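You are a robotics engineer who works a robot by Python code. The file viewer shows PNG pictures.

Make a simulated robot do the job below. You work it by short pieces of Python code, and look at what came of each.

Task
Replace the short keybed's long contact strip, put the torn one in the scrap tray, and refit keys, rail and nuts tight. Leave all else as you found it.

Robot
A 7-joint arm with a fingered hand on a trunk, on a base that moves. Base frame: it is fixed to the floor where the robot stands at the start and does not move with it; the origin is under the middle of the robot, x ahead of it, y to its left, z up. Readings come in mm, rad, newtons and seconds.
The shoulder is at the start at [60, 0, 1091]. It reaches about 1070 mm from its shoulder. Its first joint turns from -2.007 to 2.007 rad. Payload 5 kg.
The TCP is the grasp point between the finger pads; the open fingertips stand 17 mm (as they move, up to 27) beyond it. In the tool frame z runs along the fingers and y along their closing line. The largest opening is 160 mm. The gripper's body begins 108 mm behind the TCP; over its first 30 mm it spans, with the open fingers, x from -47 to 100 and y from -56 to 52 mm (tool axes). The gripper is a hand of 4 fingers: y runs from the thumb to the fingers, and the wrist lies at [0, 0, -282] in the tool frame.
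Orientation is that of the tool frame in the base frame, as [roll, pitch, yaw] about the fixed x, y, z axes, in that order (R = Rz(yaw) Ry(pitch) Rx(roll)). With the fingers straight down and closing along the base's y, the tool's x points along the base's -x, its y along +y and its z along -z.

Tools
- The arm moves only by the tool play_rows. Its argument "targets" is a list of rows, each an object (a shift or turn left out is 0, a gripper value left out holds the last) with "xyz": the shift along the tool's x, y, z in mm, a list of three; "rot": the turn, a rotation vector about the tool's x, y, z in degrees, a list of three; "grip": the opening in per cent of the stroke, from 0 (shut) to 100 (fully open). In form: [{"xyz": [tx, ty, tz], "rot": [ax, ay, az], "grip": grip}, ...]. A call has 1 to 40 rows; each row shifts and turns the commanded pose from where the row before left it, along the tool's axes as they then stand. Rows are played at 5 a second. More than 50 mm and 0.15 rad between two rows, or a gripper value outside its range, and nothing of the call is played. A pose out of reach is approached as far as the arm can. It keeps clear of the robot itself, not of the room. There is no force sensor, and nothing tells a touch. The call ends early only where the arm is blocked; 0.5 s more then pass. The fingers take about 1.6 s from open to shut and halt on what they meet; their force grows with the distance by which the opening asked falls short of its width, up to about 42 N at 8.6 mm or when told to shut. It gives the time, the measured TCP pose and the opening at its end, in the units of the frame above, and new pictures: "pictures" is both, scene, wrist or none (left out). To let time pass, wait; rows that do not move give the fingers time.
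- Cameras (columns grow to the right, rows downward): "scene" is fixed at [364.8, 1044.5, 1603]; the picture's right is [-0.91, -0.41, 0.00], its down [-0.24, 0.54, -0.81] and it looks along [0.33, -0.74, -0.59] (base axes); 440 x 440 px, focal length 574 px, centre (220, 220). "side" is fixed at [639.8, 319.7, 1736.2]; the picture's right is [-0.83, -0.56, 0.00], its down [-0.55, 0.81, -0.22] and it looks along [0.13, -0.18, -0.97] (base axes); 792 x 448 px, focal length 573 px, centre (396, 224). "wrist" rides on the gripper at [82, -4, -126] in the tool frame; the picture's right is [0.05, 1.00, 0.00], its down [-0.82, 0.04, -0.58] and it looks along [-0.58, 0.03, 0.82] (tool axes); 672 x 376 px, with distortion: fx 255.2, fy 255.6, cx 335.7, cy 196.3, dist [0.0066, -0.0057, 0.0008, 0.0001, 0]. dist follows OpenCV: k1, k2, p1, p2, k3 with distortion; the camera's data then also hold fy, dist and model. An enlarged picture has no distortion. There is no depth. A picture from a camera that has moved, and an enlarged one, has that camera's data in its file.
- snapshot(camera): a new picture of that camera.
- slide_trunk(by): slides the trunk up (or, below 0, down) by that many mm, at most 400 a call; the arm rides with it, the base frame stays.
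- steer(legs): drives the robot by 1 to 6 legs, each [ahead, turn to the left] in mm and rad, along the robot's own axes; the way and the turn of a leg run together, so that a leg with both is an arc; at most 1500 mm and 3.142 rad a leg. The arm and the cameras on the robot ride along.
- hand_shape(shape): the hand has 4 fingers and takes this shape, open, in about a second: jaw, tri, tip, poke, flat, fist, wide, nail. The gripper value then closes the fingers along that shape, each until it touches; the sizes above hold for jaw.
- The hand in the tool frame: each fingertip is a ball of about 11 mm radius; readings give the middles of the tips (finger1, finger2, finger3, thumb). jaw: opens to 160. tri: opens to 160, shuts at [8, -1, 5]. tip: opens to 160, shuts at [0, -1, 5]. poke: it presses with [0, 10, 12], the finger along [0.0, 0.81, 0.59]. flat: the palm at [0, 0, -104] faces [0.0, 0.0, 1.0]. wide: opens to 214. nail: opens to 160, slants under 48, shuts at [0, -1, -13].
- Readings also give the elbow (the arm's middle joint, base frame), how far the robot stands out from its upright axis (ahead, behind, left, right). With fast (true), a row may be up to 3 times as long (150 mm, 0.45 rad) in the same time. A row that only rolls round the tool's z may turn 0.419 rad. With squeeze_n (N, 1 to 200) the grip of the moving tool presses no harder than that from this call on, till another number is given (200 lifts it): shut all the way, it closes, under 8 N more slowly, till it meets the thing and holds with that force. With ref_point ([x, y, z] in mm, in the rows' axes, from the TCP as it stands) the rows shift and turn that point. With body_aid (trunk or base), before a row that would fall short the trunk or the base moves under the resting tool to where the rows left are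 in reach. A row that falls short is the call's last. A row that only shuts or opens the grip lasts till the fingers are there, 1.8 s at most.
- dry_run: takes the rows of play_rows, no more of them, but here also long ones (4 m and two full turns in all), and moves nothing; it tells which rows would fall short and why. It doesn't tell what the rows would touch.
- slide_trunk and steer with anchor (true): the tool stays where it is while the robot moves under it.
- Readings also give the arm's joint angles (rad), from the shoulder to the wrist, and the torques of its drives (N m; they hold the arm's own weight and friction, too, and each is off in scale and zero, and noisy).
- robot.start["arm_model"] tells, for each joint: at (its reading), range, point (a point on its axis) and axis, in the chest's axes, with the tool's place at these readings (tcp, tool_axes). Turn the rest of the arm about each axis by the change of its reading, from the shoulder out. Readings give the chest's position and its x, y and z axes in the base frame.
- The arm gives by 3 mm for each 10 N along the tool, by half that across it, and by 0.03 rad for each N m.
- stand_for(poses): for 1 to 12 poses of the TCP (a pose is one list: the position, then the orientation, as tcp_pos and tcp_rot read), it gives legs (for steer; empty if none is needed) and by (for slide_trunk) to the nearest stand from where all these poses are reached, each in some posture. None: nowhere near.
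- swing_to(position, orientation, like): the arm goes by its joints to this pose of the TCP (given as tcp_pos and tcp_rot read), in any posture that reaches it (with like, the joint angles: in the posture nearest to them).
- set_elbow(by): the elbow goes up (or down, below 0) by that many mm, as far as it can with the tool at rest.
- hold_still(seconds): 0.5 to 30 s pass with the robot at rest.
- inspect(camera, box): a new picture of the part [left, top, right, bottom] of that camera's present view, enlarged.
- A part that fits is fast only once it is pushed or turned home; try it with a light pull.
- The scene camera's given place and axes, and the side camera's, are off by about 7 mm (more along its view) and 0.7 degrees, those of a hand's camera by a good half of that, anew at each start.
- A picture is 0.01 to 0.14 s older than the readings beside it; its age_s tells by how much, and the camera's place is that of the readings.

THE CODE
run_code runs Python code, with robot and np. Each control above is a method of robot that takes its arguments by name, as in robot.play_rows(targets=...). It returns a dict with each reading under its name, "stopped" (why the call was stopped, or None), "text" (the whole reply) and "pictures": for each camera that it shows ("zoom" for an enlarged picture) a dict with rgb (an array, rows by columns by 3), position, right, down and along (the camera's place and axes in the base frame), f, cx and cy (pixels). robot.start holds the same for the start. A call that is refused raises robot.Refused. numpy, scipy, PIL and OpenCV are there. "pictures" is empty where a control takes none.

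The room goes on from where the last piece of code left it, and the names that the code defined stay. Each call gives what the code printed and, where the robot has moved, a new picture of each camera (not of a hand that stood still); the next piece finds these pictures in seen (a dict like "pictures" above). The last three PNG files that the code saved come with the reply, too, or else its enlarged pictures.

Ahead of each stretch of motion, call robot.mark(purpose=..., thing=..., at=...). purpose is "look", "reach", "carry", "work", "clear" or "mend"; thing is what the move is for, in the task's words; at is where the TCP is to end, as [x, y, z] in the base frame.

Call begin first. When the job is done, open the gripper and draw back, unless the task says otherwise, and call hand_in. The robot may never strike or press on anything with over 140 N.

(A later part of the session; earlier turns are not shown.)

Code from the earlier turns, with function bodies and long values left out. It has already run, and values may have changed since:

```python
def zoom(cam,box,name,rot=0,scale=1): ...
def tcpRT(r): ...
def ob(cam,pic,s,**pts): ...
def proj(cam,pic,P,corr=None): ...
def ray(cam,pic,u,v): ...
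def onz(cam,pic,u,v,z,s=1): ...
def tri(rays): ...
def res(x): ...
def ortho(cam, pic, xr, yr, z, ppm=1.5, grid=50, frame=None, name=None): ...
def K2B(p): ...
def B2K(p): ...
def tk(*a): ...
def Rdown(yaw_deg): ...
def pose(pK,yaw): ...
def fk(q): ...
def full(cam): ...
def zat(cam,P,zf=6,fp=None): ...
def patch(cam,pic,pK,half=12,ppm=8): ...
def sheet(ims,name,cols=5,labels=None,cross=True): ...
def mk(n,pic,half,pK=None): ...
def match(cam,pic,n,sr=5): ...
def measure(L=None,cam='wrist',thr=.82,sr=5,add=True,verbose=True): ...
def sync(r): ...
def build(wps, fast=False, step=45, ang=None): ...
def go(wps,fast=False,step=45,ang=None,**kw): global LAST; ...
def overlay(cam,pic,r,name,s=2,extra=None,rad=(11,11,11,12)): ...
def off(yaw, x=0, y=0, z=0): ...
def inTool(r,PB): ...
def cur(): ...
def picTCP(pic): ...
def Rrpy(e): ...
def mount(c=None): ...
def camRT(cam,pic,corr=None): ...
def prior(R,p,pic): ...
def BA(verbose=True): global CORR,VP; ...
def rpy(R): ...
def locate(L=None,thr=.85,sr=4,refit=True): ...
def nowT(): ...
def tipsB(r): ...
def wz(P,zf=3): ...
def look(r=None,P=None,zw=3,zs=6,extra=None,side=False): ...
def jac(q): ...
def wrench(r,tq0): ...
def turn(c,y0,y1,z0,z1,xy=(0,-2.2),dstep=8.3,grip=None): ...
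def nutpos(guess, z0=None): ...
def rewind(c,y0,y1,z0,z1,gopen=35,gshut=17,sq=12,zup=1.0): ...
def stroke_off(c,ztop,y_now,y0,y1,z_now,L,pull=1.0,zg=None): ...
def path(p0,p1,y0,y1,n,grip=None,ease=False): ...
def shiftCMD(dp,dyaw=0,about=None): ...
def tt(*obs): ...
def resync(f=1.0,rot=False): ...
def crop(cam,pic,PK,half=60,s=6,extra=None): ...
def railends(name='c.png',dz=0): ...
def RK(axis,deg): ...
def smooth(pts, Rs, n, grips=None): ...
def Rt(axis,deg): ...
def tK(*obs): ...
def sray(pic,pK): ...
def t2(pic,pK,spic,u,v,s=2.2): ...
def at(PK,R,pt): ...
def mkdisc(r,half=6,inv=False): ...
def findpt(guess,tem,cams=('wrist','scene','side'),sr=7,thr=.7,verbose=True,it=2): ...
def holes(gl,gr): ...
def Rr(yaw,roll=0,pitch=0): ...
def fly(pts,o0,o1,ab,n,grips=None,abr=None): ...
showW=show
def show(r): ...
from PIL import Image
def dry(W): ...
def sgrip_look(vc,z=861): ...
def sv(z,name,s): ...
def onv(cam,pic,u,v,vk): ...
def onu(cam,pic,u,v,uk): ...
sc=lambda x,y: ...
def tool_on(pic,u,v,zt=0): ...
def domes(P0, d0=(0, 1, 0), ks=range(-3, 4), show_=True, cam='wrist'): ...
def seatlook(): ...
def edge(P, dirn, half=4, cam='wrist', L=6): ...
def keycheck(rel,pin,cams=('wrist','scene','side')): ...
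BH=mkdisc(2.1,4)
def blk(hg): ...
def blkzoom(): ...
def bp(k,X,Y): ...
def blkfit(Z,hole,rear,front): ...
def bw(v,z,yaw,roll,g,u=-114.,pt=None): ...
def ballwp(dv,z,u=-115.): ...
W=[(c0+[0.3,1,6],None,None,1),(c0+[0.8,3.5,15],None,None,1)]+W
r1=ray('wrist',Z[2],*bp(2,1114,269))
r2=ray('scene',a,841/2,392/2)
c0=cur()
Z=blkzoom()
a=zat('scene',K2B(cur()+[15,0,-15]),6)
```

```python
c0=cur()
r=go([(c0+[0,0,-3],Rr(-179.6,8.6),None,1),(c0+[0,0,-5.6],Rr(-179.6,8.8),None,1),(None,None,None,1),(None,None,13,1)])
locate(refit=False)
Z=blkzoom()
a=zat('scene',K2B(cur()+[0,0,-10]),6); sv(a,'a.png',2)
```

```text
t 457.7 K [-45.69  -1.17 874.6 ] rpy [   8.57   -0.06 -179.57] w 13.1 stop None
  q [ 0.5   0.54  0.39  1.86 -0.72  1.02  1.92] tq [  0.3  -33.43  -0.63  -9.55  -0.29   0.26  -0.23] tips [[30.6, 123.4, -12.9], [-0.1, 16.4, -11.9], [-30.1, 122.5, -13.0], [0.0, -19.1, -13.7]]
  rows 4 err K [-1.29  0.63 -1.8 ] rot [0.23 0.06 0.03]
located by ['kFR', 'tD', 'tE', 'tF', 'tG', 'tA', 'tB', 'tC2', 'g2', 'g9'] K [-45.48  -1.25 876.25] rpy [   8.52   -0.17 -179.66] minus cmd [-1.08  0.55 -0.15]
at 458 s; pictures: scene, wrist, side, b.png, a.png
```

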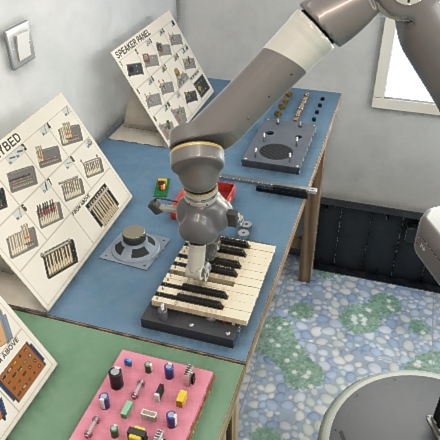

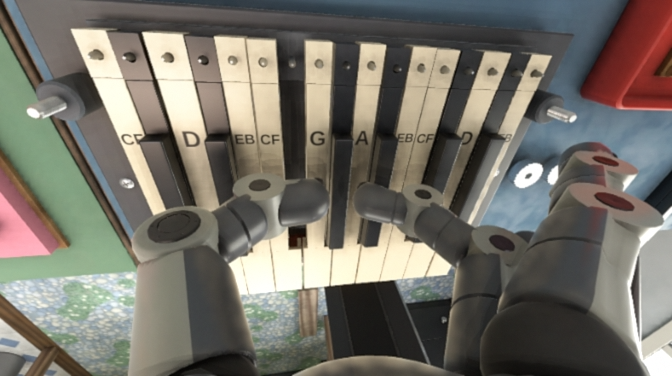

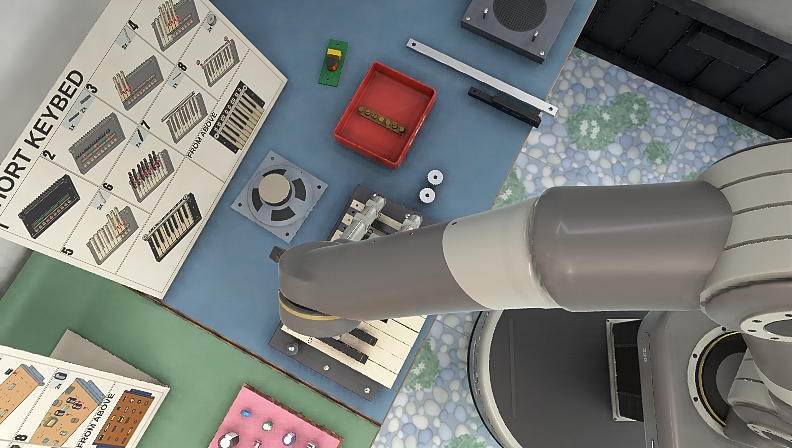

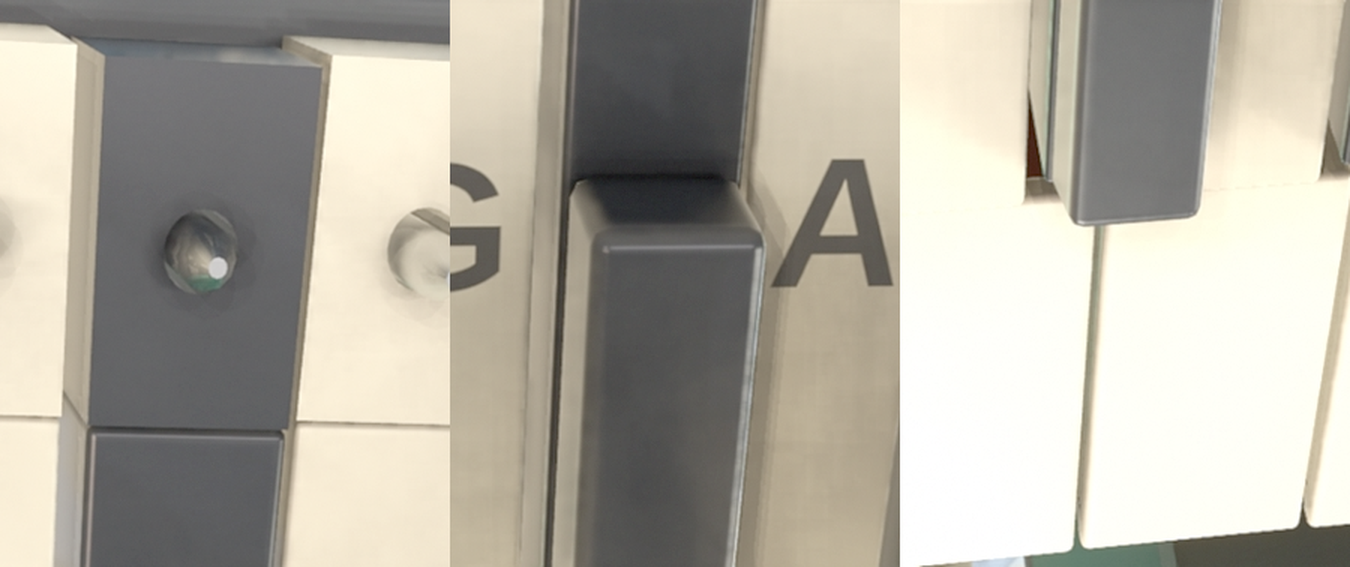

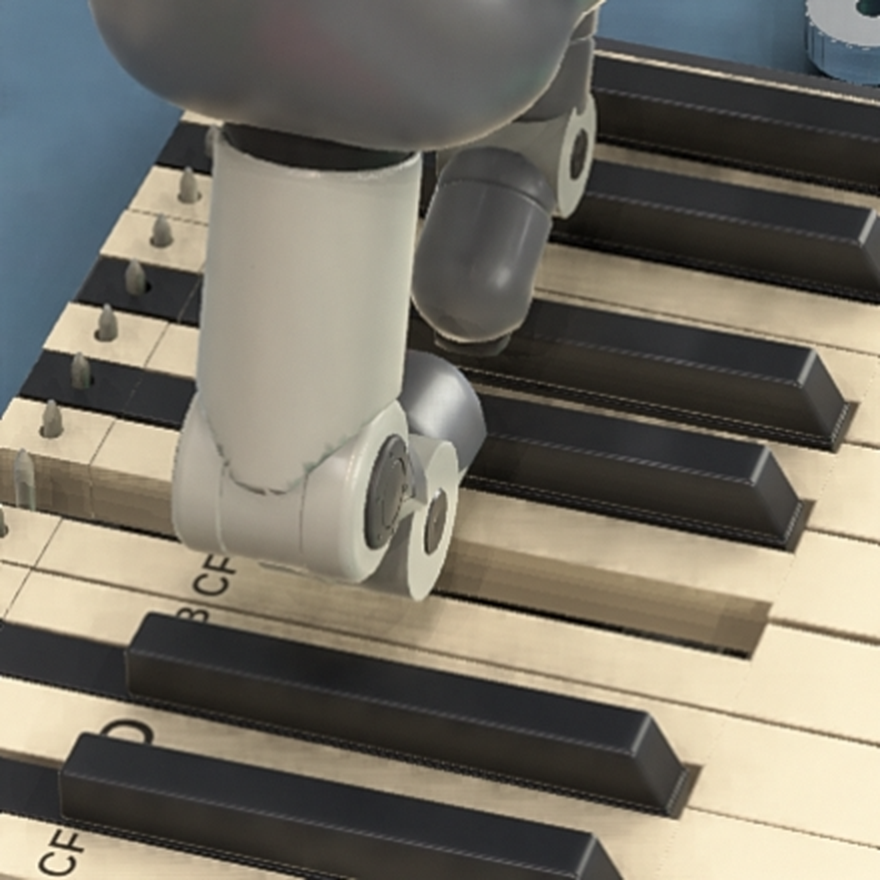

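```python
h=findpt(np.array([-54,-385.4,831.8]),BH,cams=('scene','side'),sr=4,thr=.5)
PF=np.array([h[0]-64,-385.3,838.]); c0=cur(); tgt=PF+[0.7,-1.0,10]
W=fly([c0+[0,0,14],c0+[-4,-25,36],np.array([-80,-190,915]),np.array([-112,-340,900]),tgt+[0,3,22],tgt],(-179.6,8.8,0),(0,7,0),(0.1,0.85),20)
W=[(c0+[0,0,6],None,None,1)]+W
showW(W)
print(robot.dry_run(targets=build(W,fast=True)[0])['text'][:200])
```

```text
['scene 0.95', 'side 0.98'] [ -53.88 -385.73  831.58] True
[-44.4  -1.8 882.4] 6.0 0.0 None
[-45.3  -7.6 895.4] 14.3 0.0 None
[-46.8 -16.7 902.9] 11.9 0.0 None
[-49.1 -29.8 910. ] 15.1 8.6 None
[-52.5 -47.8 912.6] 18.6 10.0 None
[-56.7 -69.6 913.1] 22.1 11.3 None
[-61.4 -93.7 913.5] 24.6 12.3 None
[ -66.4 -119.7  913.9] 26.5 13.1 None
[ -71.7 -147.2  914.3] 28.0 13.6 None
[ -77.2 -175.6  914.7] 28.9 13.9 None
[ -83.1 -204.3  913.5] 29.4 14.1 None
[ -89.2 -233.   910.7] 29.4 13.9 None
[ -95.2 -261.1  907.9] 28.9 13.6 None
[-101.  -288.3  905.2] 28.0 13.1 None
[-106.5 -314.2  902.6] 26.5 12.3 None
[-111.2 -337.5  898.4] 24.2 11.3 None
[-114.  -356.5  888.4] 21.6 10.0 None
[-115.8 -371.8  877.3] 19.0 8.6 None
[-116.8 -381.1  866. ] 14.7 0.0 None
[-117.1 -384.8  855.4] 11.3 0.0 None
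[-117.2 -386.3  848. ] 7.5 0.0 None
every row is in reach
fingertips at the last pose, as now bent (base frame): [[672.0, -10.0, 875.0], [713.0, -111.0, 861.0], [731.0, -3.0, 875.0], [717.0, -147.0, 858.0]]
at 458 s; pictures: scene, wrist, side, 2310_zoom.png, 2311_zoom.png
```

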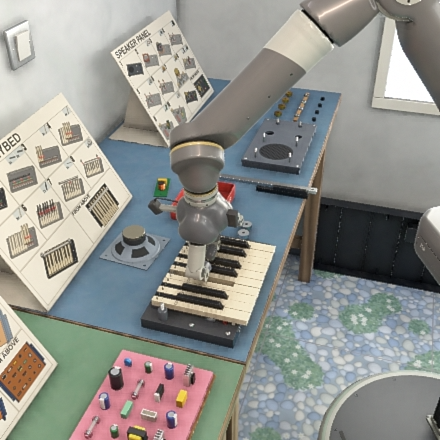

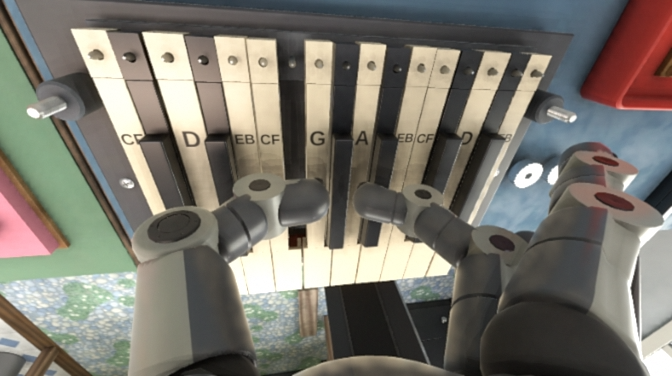

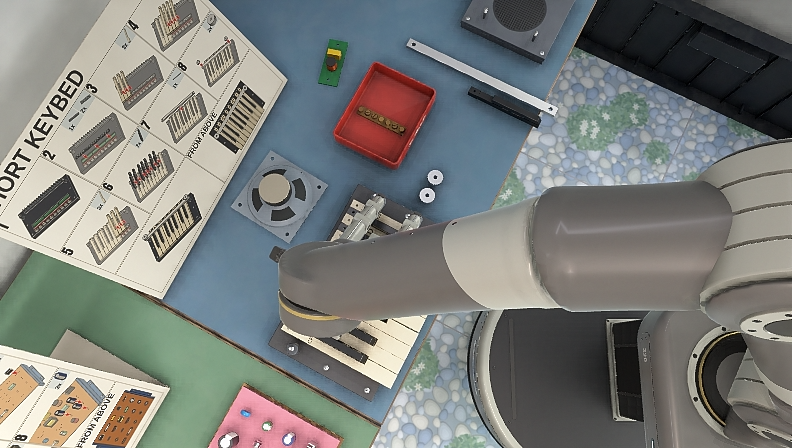

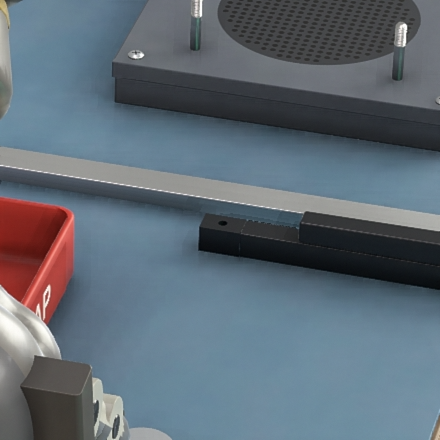

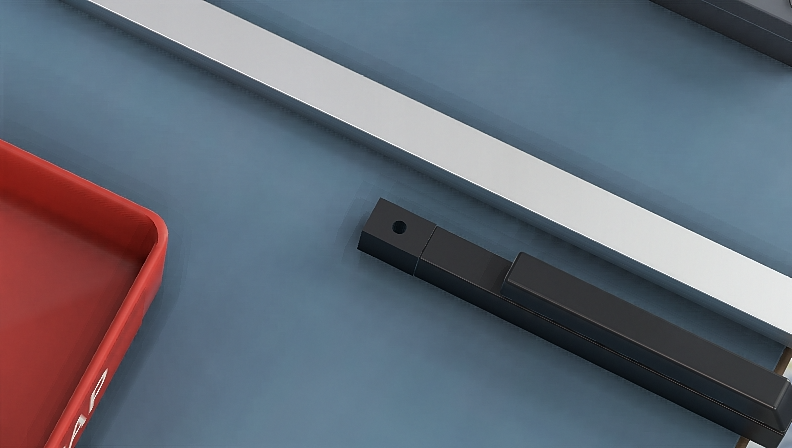

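```python
robot.mark(purpose='reach',thing='black key F#',at=K2B(PF).tolist())
r=go(W,fast=True)
locate(refit=False)
def blkzoom0():
    R,pp=nowT(); Z=[]
    for pt in ([-64,0,5],[-30,0,-5],[54,0,-5]):
        Z.append(wz(pp+R@np.array(pt,float),6))
    sheet([np.asarray(z['rgb']).astype(np.uint8)[:,186:486] for z in Z],'b.png',3,cross=False)
    im=Image.open('b.png'); im=Image.fromarray(np.clip((np.asarray(im)/255.)**0.6*255,0,255).astype(np.uint8)); im.resize((1350,im.height*3//2),Image.LANCZOS).save('b.png')
    return Z
Z=blkzoom0()
a=zat('scene',K2B(PF),6); sv(a,'a.png',2)
```

```text
t 462.4 K [-116.85 -386.29  847.  ] rpy [ 7.31 -0.34 -0.11] w 13.1 stop None
  q [ 1.73  0.73  0.81  1.86 -0.8   1.02 -2.04] tq [  0.32 -32.41   2.31  -7.85   0.04   0.27  -0.2 ] tips [[29.5, 125.6, -15.1], [-0.1, 16.4, -11.9], [-29.7, 124.4, -14.0], [0.0, -19.1, -13.7]]
  rows 21 err K [ 0.32  0.01 -1.  ] rot [ 0.31 -0.34 -0.11]
located by [] K [-116.96 -386.06  847.3 ] rpy [ 7.29 -0.29 -0.11] minus cmd [ 0.22  0.24 -0.7 ]
at 462 s; pictures: scene, wrist, side, b.png, a.png
```

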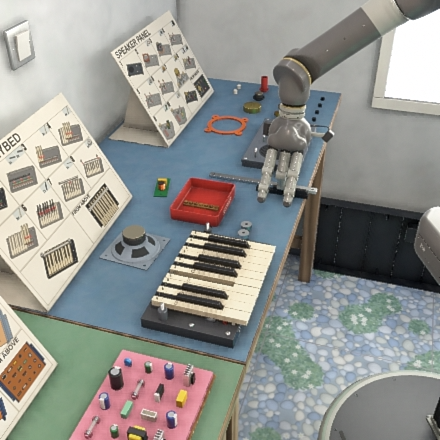

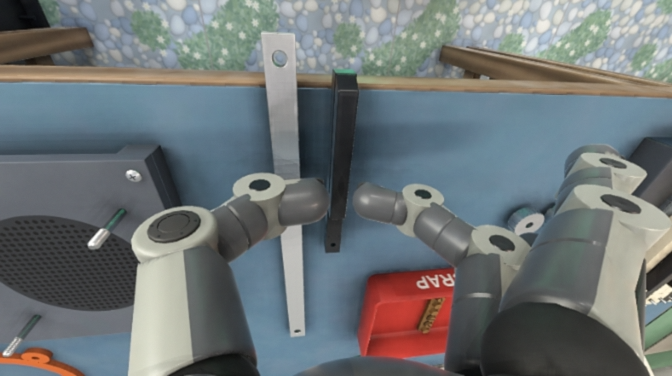

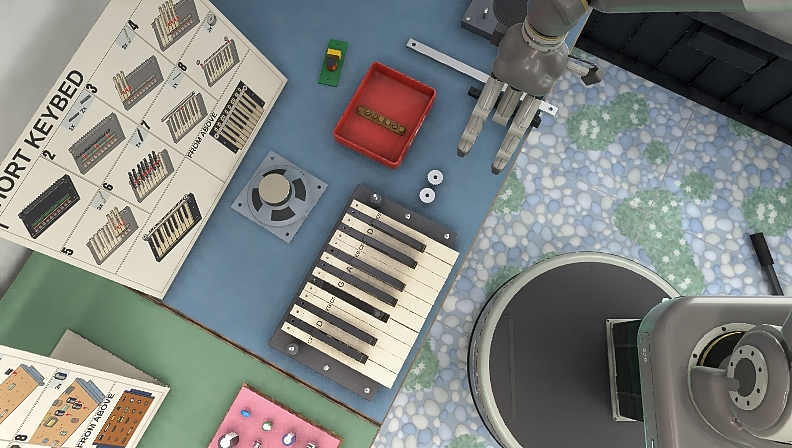

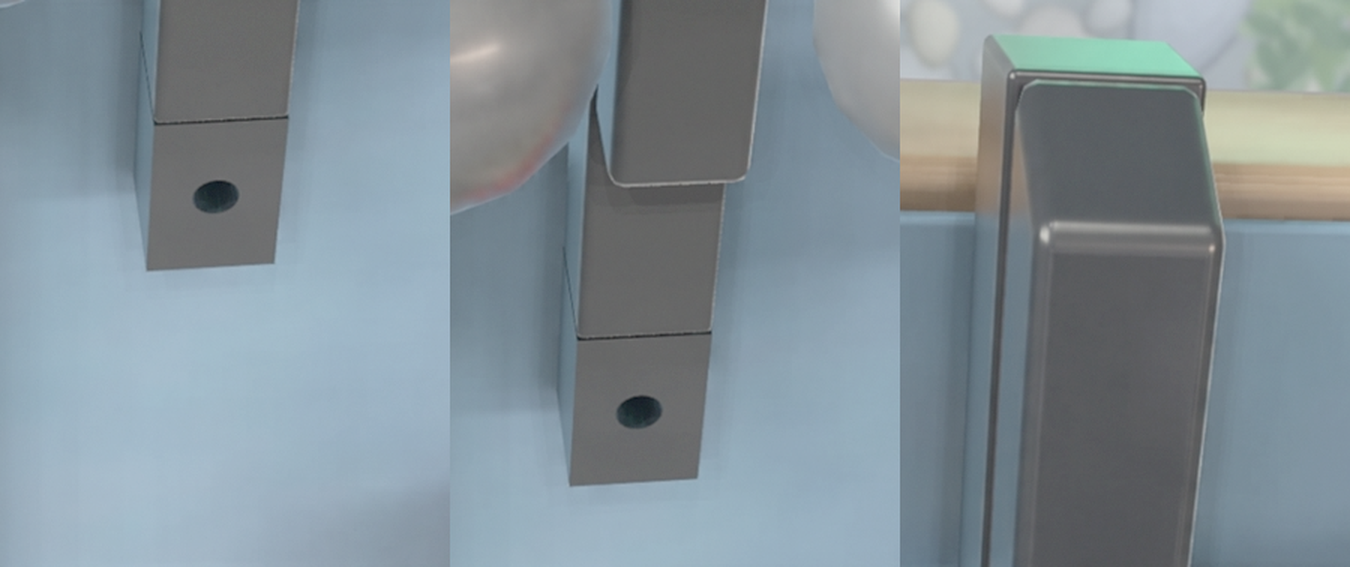

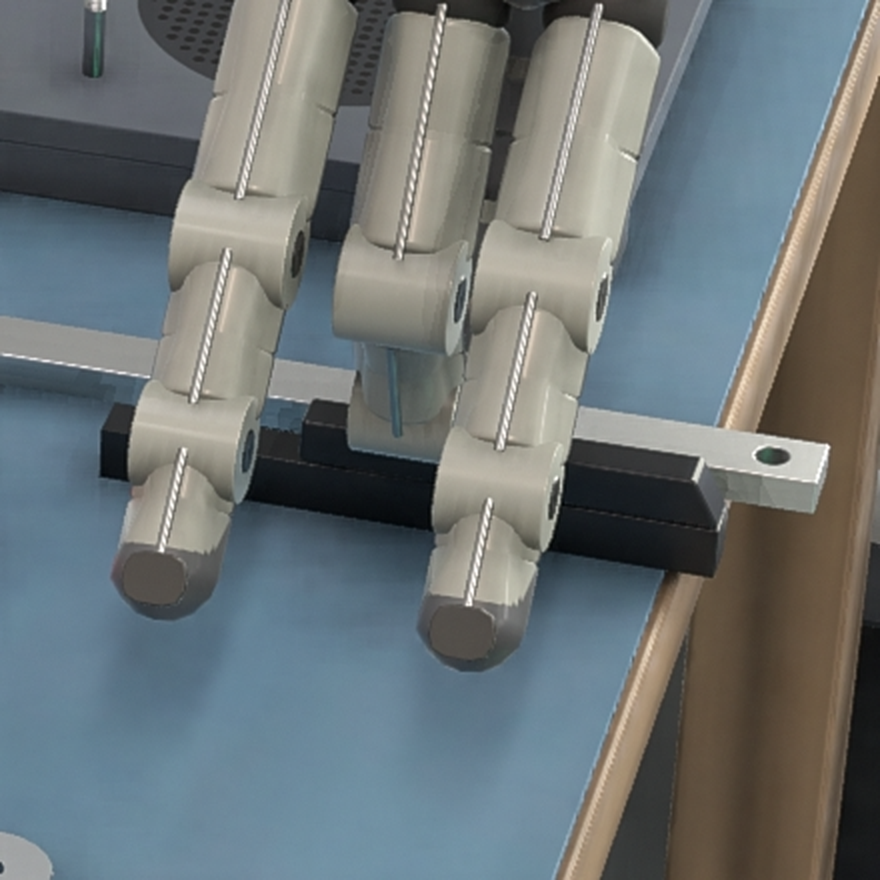

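```python
TILTW=200; x=blkfit(Z,(216,196),(679,184),(1128,240)); print(cur())
```

```text
hole [ -52.86 -385.31  831.17] rel [ 64.1    0.74 -16.13] yaw -0.2753786919010619 tail up 0.013624129617714463 top at pinch rel [-0.    1.05 -5.84] rms 0.17024617411421816
[-117.18 -386.3   848.  ]
at 462 s; pictures: none, as the robot has not moved
```

```python
c0=cur()
r=go([(c0+[0,1.6,-4.8],Rr(-0.2,6.8),None,1),(c0+[0,1.9,-8.8],None,None,1)])
locate(refit=False)
Z=blkzoom0()
```

```text
t 463.2 K [-118.14 -383.42  838.4 ] rpy [ 7.2  -0.34  0.01] w 13.1 stop None
  q [ 1.72  0.74  0.8   1.87 -0.81  1.   -2.02] tq [  0.34 -31.78   2.9   -7.7    0.16   0.23  -0.22] tips [[29.5, 125.6, -15.1], [-0.1, 16.4, -11.9], [-29.7, 124.4, -14.0], [0.0, -19.1, -13.7]]
  rows 2 err K [-0.96  0.98 -0.8 ] rot [ 0.4  -0.34  0.21]
located by [] K [-118.06 -383.27  838.37] rpy [ 7.26 -0.27 -0.  ] minus cmd [-0.88  1.13 -0.83]
at 463 s; pictures: scene, wrist, side, b.png
```

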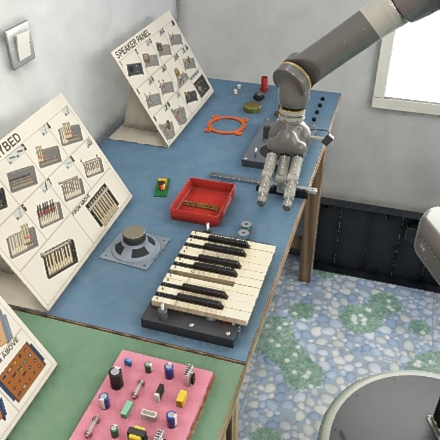

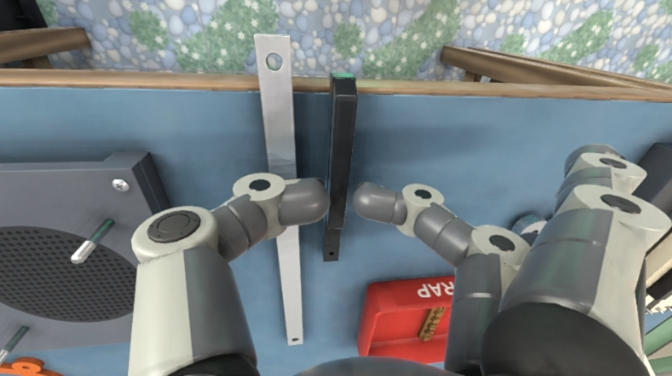

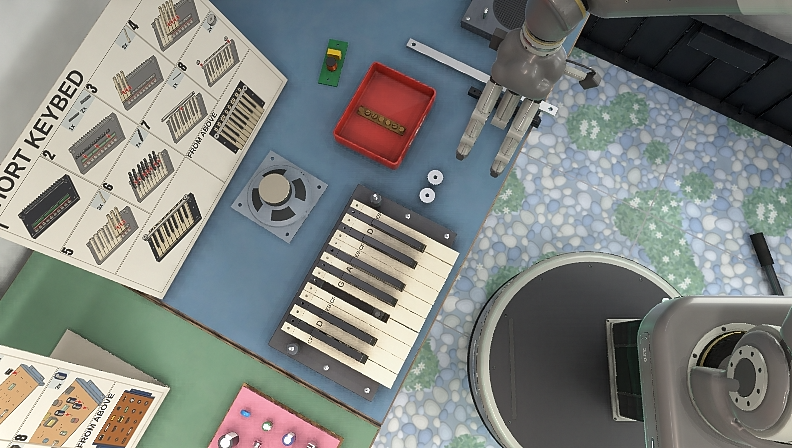

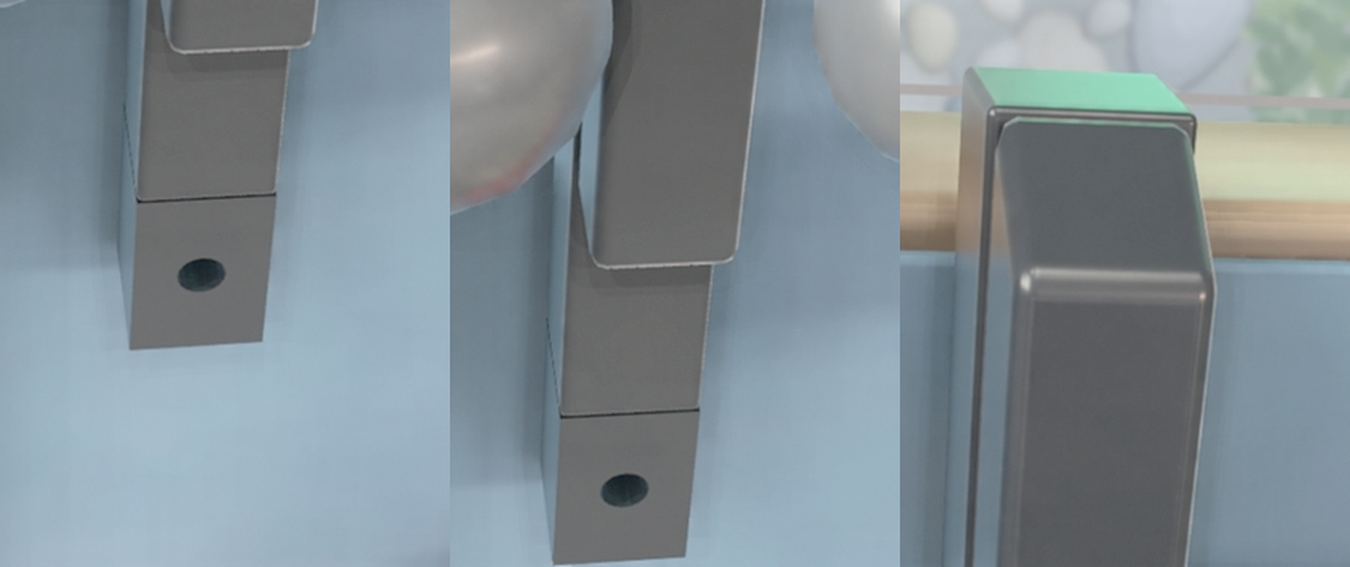

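```python
x=blkfit(Z,(201,274),(664,265),(1114,289))
```

```text
hole [ -53.44 -384.72  830.65] rel [64.62 -1.45 -7.72] yaw -0.24052136865652443 tail up 0.014692952425289686 top at pinch rel [-0.   -1.18  2.56] rms 0.17866128432543302
at 463 s; pictures: none, as the robot has not moved
```

```python
c0=cur()+[0,0,-0.7]
r=go([(c0,None,None,1),(c0,None,0,1),(c0+[0,0,3],None,0,1),(c0+[0,0,9],None,0,1),(c0+[0,0,18],None,0,1)],squeeze_n=7)
locate(refit=False)
Z=blkzoom0()
a=zat('scene',K2B(cur()),6); sv(a,'a.png',2)
```

```text
t 465.3 K [-118.46 -382.68  855.2 ] rpy [ 7.2  -0.34 -0.11] w 4.1 stop None
  q [ 1.74  0.71  0.82  1.87 -0.79  1.03 -2.05] tq [  0.24 -31.47   2.1   -8.36   0.1    0.41  -0.26] tips [[29.8, 99.6, 2.5], [0.1, 12.3, -12.5], [-30.3, 99.4, 3.1], [-0.1, -14.9, -13.5]]
  rows 5 err K [-1.28  1.72 -1.3 ] rot [ 0.4  -0.34  0.09]
located by ['tE2'] K [-118.39 -383.29  855.33] rpy [ 7.23 -0.26 -0.09] minus cmd [-1.21  1.11 -1.17]
at 465 s; pictures: scene, wrist, side, b.png, a.png
```

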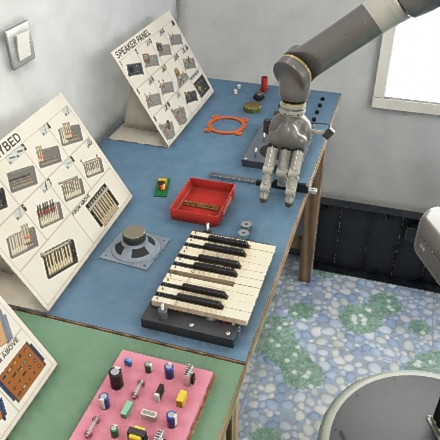

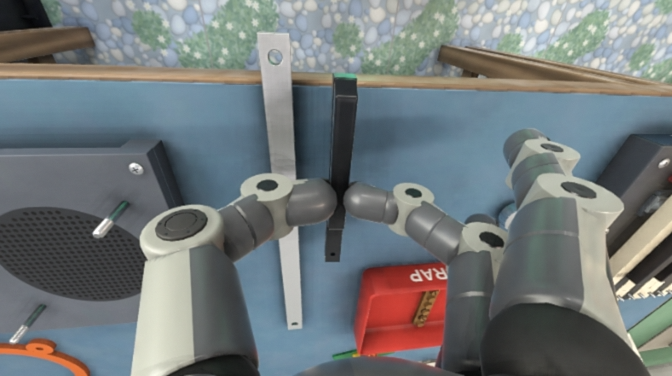

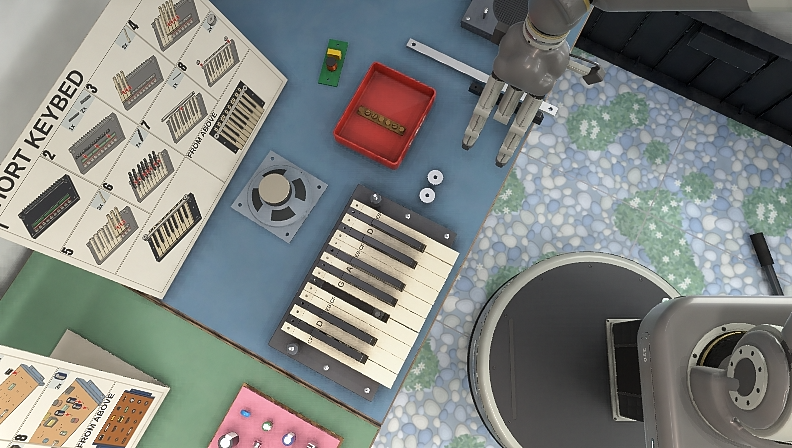

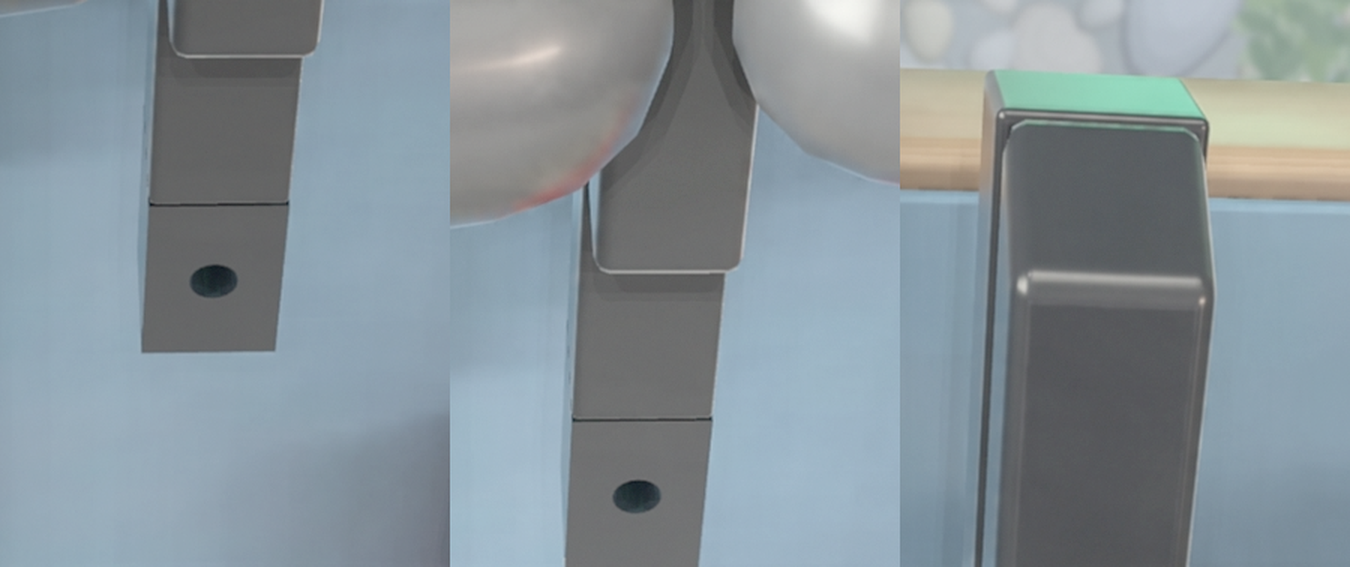

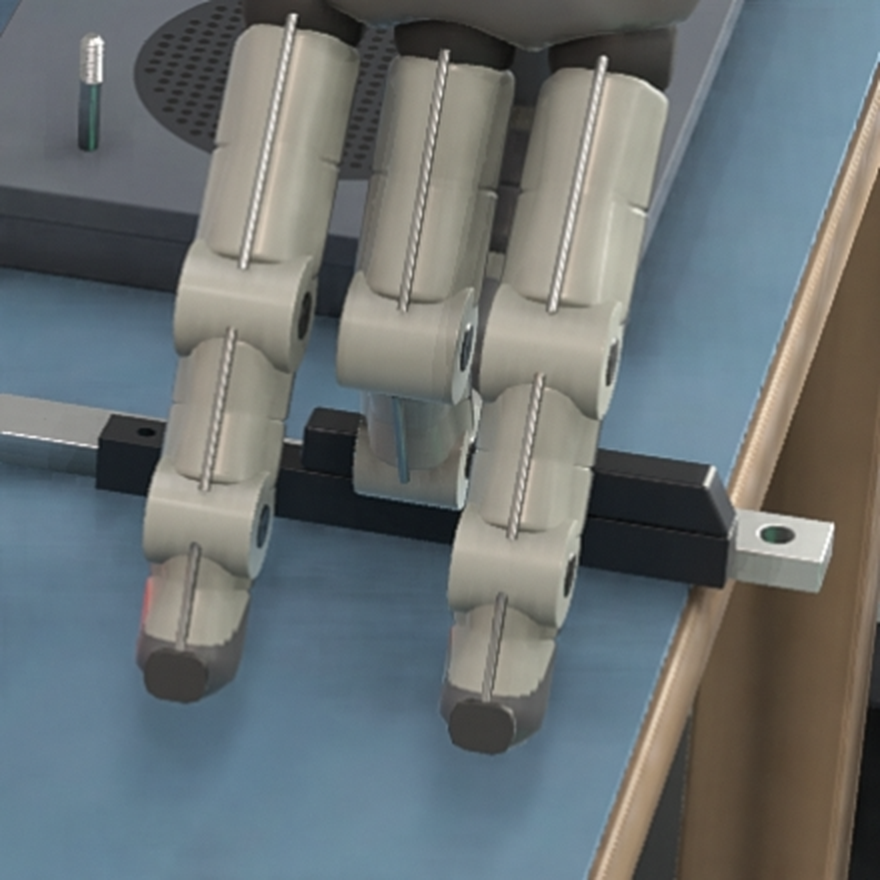

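```python
TILTW=3; x=blkfit(Z,(213,281),(668,272),(1113,291))
hh=B2K(tri([ray('wrist',Z[0],*bp(0,213,281)),ray('scene',a,146/2,432/2)])); pk=B2K(nowT()[1]); print(hh,hh-pk)
c0=cur(); tgt=np.array([19.35-64.7+0.6, 25.0+0.3-0.8,892.3])
W=fly([c0+[0,2,20],c0+[8,30,46],np.array([-85,-200,910]),np.array([-52,-35,910]),tgt+[0,-8,12],tgt],(-0.2,6.8,0),(-0.2,6.8,0),(0.2,0.8),18)
W=[(c0+[0.3,1,6],None,None,1),(c0+[0.8,3.5,15],None,None,1)]+W
showW(W)
print(robot.dry_run(targets=build(W)[0])['text'][:100])
```

```text
hole [ -52.51 -383.98  847.82] rel [65.87 -0.69 -7.51] yaw -0.14671578245378358 tail up 1.684430678245902 top at pinch rel [-0.27 -0.52  0.85] rms 0.12938665517786255
[ -54.12 -384.06  849.46] [64.27 -0.77 -5.87]
[-116.9 -383.4  862.5] 6.1 0.0 None
[-116.4 -380.9  871.5] 9.4 0.0 None
[-115.4 -376.   882.4] 12.0 0.0 None
[-112.5 -365.7  891.5] 14.1 0.0 None
[-108.9 -350.7  900.5] 17.9 0.0 None
[-105.2 -329.1  903.7] 22.1 0.0 None
[-101.2 -303.3  905. ] 26.1 0.0 None
[ -96.7 -274.9  906.4] 28.8 0.0 None
[ -92.  -244.5  907.8] 30.8 0.0 None
[ -87.  -212.9  909.3] 32.1 0.0 None
[ -81.1 -180.6  910. ] 32.8 0.0 None
[ -74.7 -148.5  910. ] 32.8 0.0 None
[ -68.4 -117.   910. ] 32.1 0.0 None
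[-62.4 -86.8 910. ] 30.8 0.0 None
[-56.7 -58.6 910. ] 28.8 0.0 None
[-51.9 -32.9 909.4] 26.1 0.0 None
[-48.6 -10.5 907.2] 22.8 0.0 None
[-46.2   7.3 904. ] 18.3 0.0 None
[-45.1  18.6 897.9] 12.8 0.0 None
[-44.8  24.5 892.3] 8.2 0.0 None
every row is in reach
fingertips at the last pose, as now bent (base frame): [[700.0, 386.0, 902.0],
at 465 s; pictures: scene, wrist, side
```

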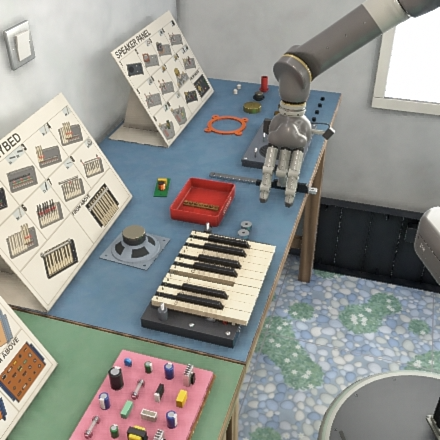

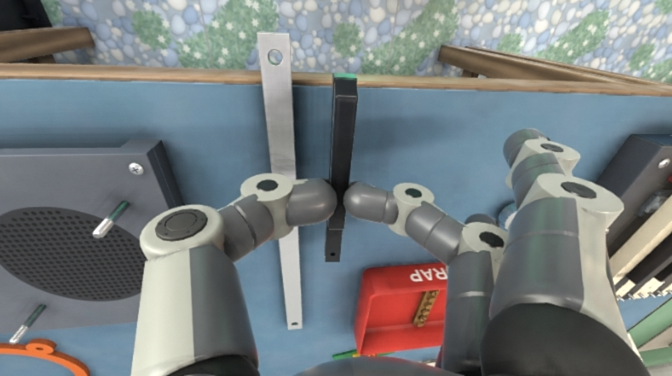

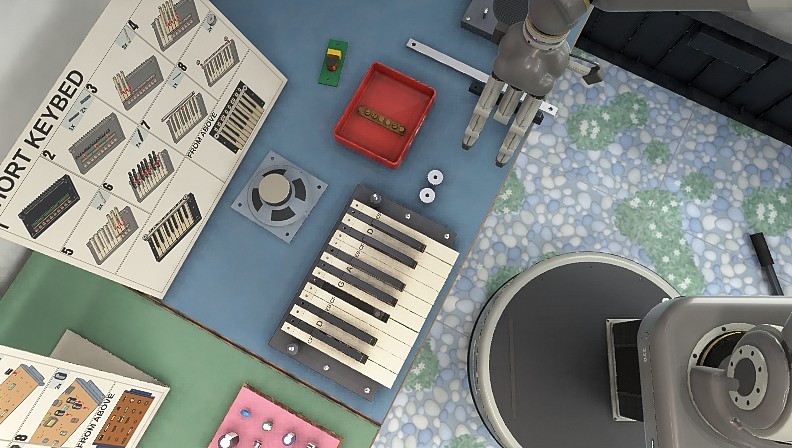

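```python
W=[(w[0]+[0.5*i/19,0,0],)+tuple(w[1:]) for i,w in enumerate(W)]
robot.mark(purpose='carry',thing='black key F#',at=K2B(np.array([-45,25.4,876])).tolist())
r=go(W)
locate(refit=False)
Z=blkzoom0()
a=zat('scene',K2B(cur()+[25,0,-15]),6); sv(a,'a.png',2)
```

```text
t 469.8 K [-44.74  26.6  893.  ] rpy [ 6.97 -0.11 -0.11] w 4.1 stop None
  q [ 0.95  0.62  0.85  1.9  -0.71  0.96 -1.24] tq [  0.98 -30.81   2.15  -8.64   0.19   0.03  -0.24] tips [[30.9, 93.9, 4.9], [0.1, 12.3, -12.5], [-30.3, 94.7, 4.2], [-0.1, -14.9, -13.5]]
  rows 20 err K [-0.49  2.1   0.7 ] rot [ 0.17 -0.12  0.09]
located by ['tC2'] K [-44.19  25.77 892.64] rpy [ 7.   -0.09 -0.1 ] minus cmd [0.06 1.27 0.34]
at 470 s; pictures: scene, wrist, side, b.png, a.png
```

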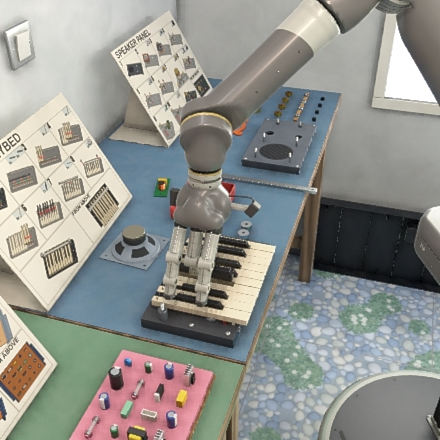

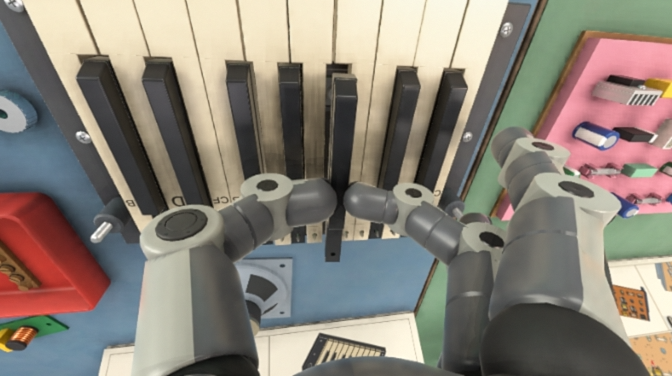

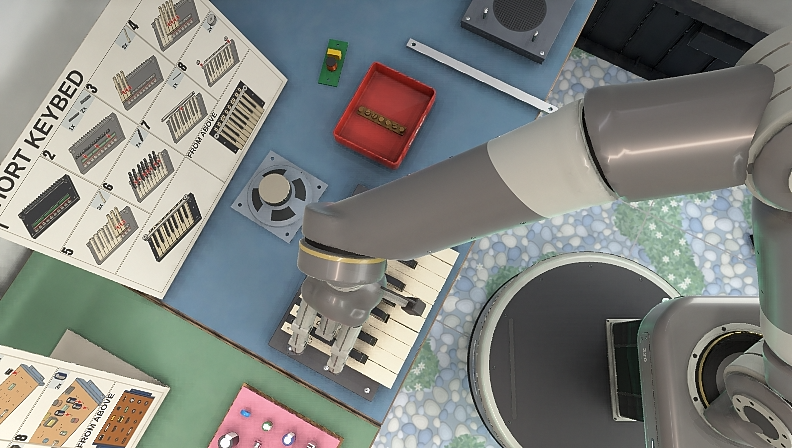

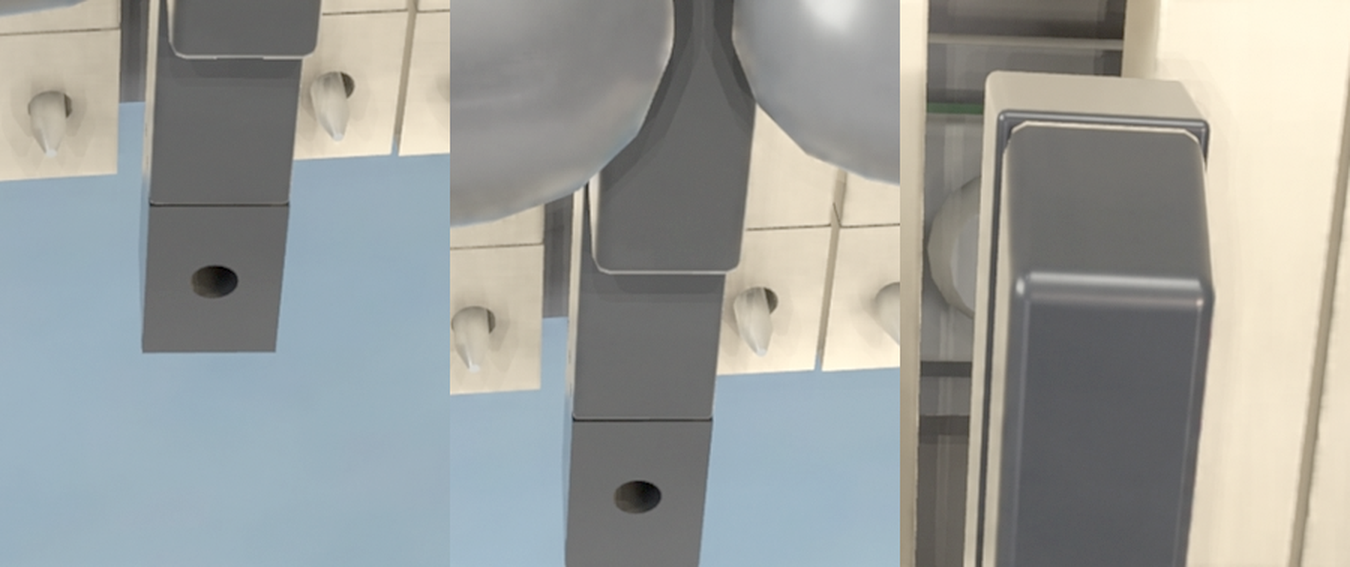

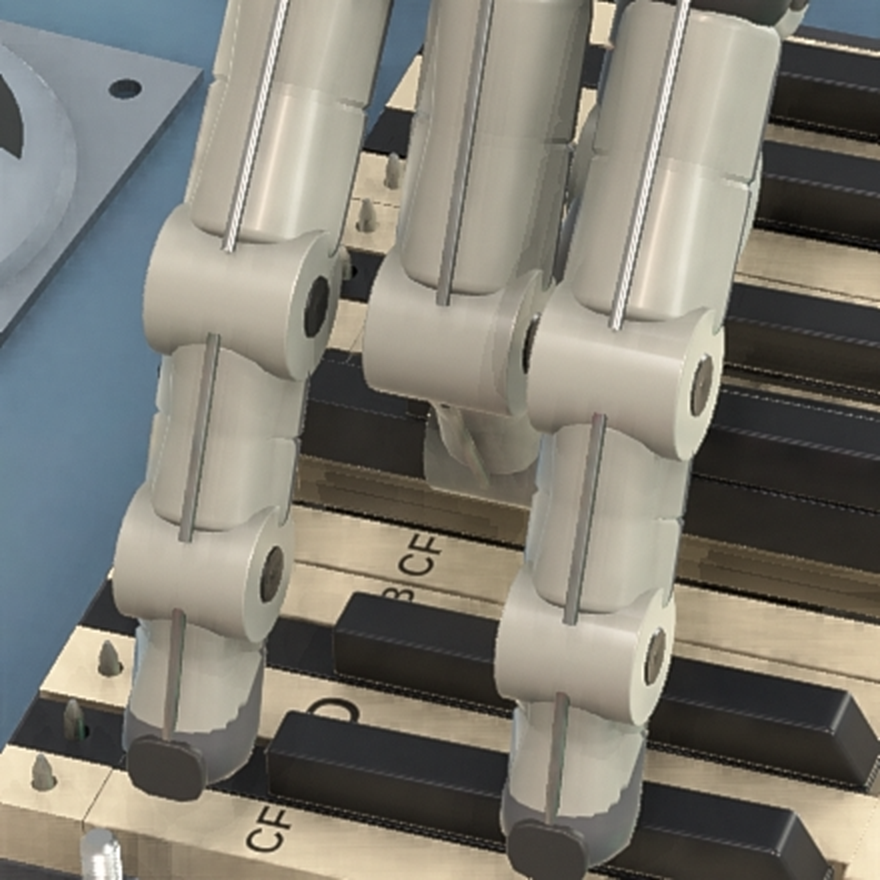

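```python
def rz(cam,pic,u,v,z):
    t,d=ray(cam,pic,u,v); return B2K(t+d*(z-t[2])/d[2])
pk=B2K(nowT()[1])
print('pinG',rz('wrist',Z[0],*bp(0,50,154),870.4),'pinF',rz('wrist',Z[0],*bp(0,339,137),870.4))
print('hole',rz('wrist',Z[0],*bp(0,214,281),pk[2]-5.9))
print('front top',rz('wrist',Z[2],*bp(2,1113,291),pk[2]+3.9),'front bottom',rz('wrist',Z[2],*bp(2,1084,74),pk[2]+3.9-21.3))
print('slot edges',rz('wrist',Z[2],*bp(2,1158,40),863.9),rz('wrist',Z[2],*bp(2,913,300),863.9))
s=zat('side',K2B(np.array([0,25,886.])),6); sv(s,'a.png',1.5)
```

```text
pinG [ 20.12  12.13 870.4 ] pinF [ 19.87  38.49 870.4 ]
hole [ 19.83  25.03 886.74]
front top [-97.63  24.66 896.54] front bottom [-104.38   25.92  875.24]
slot edges [-104.61   32.32  863.9 ] [-88.67  17.49 863.9 ]
at 470 s; pictures: a.png
```

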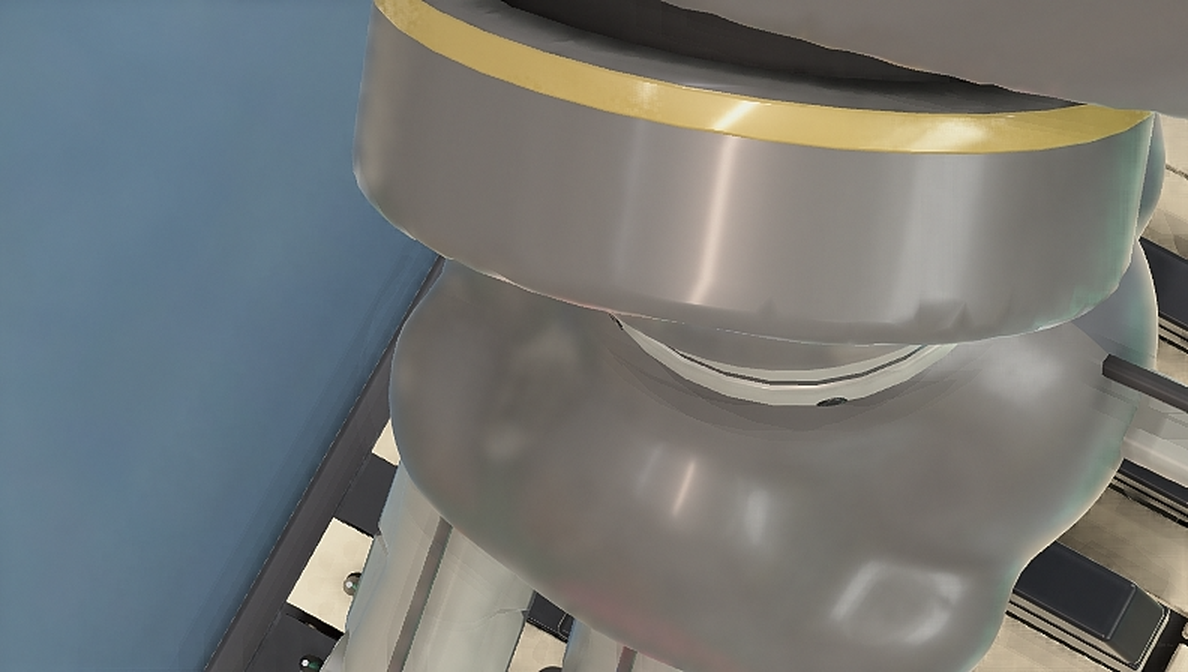

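```python
c0=cur()
r=go([(c0+[0.1,-0.5,-3],Rr(0,6.8),None,1),(c0+[0.2,-0.6,-7],None,None,1),(c0+[0.2,-0.6,-10.5],None,None,1)])
locate(refit=False)
Z=blkzoom0()
a=zat('scene',K2B(cur()+[0,20,-15]),6); sv(a,'a.png',2)
```

```text
t 470.6 K [-43.61  23.25 880.9 ] rpy [ 7.08 -0.11 -0.11] w 4.1 stop None
  q [ 0.94  0.63  0.83  1.9  -0.72  0.94 -1.22] tq [  0.58 -31.31   2.36  -8.87   0.1   -0.08  -0.24] tips [[30.9, 93.9, 4.9], [0.1, 12.3, -12.5], [-30.3, 94.7, 4.2], [-0.1, -14.9, -13.5]]
  rows 3 err K [ 0.44 -0.65 -0.9 ] rot [ 0.28 -0.11 -0.11]
located by [] K [-43.6   23.86 880.97] rpy [ 7.08 -0.09 -0.09] minus cmd [ 0.45 -0.04 -0.83]
at 471 s; pictures: scene, wrist, side, b.png, a.png
```

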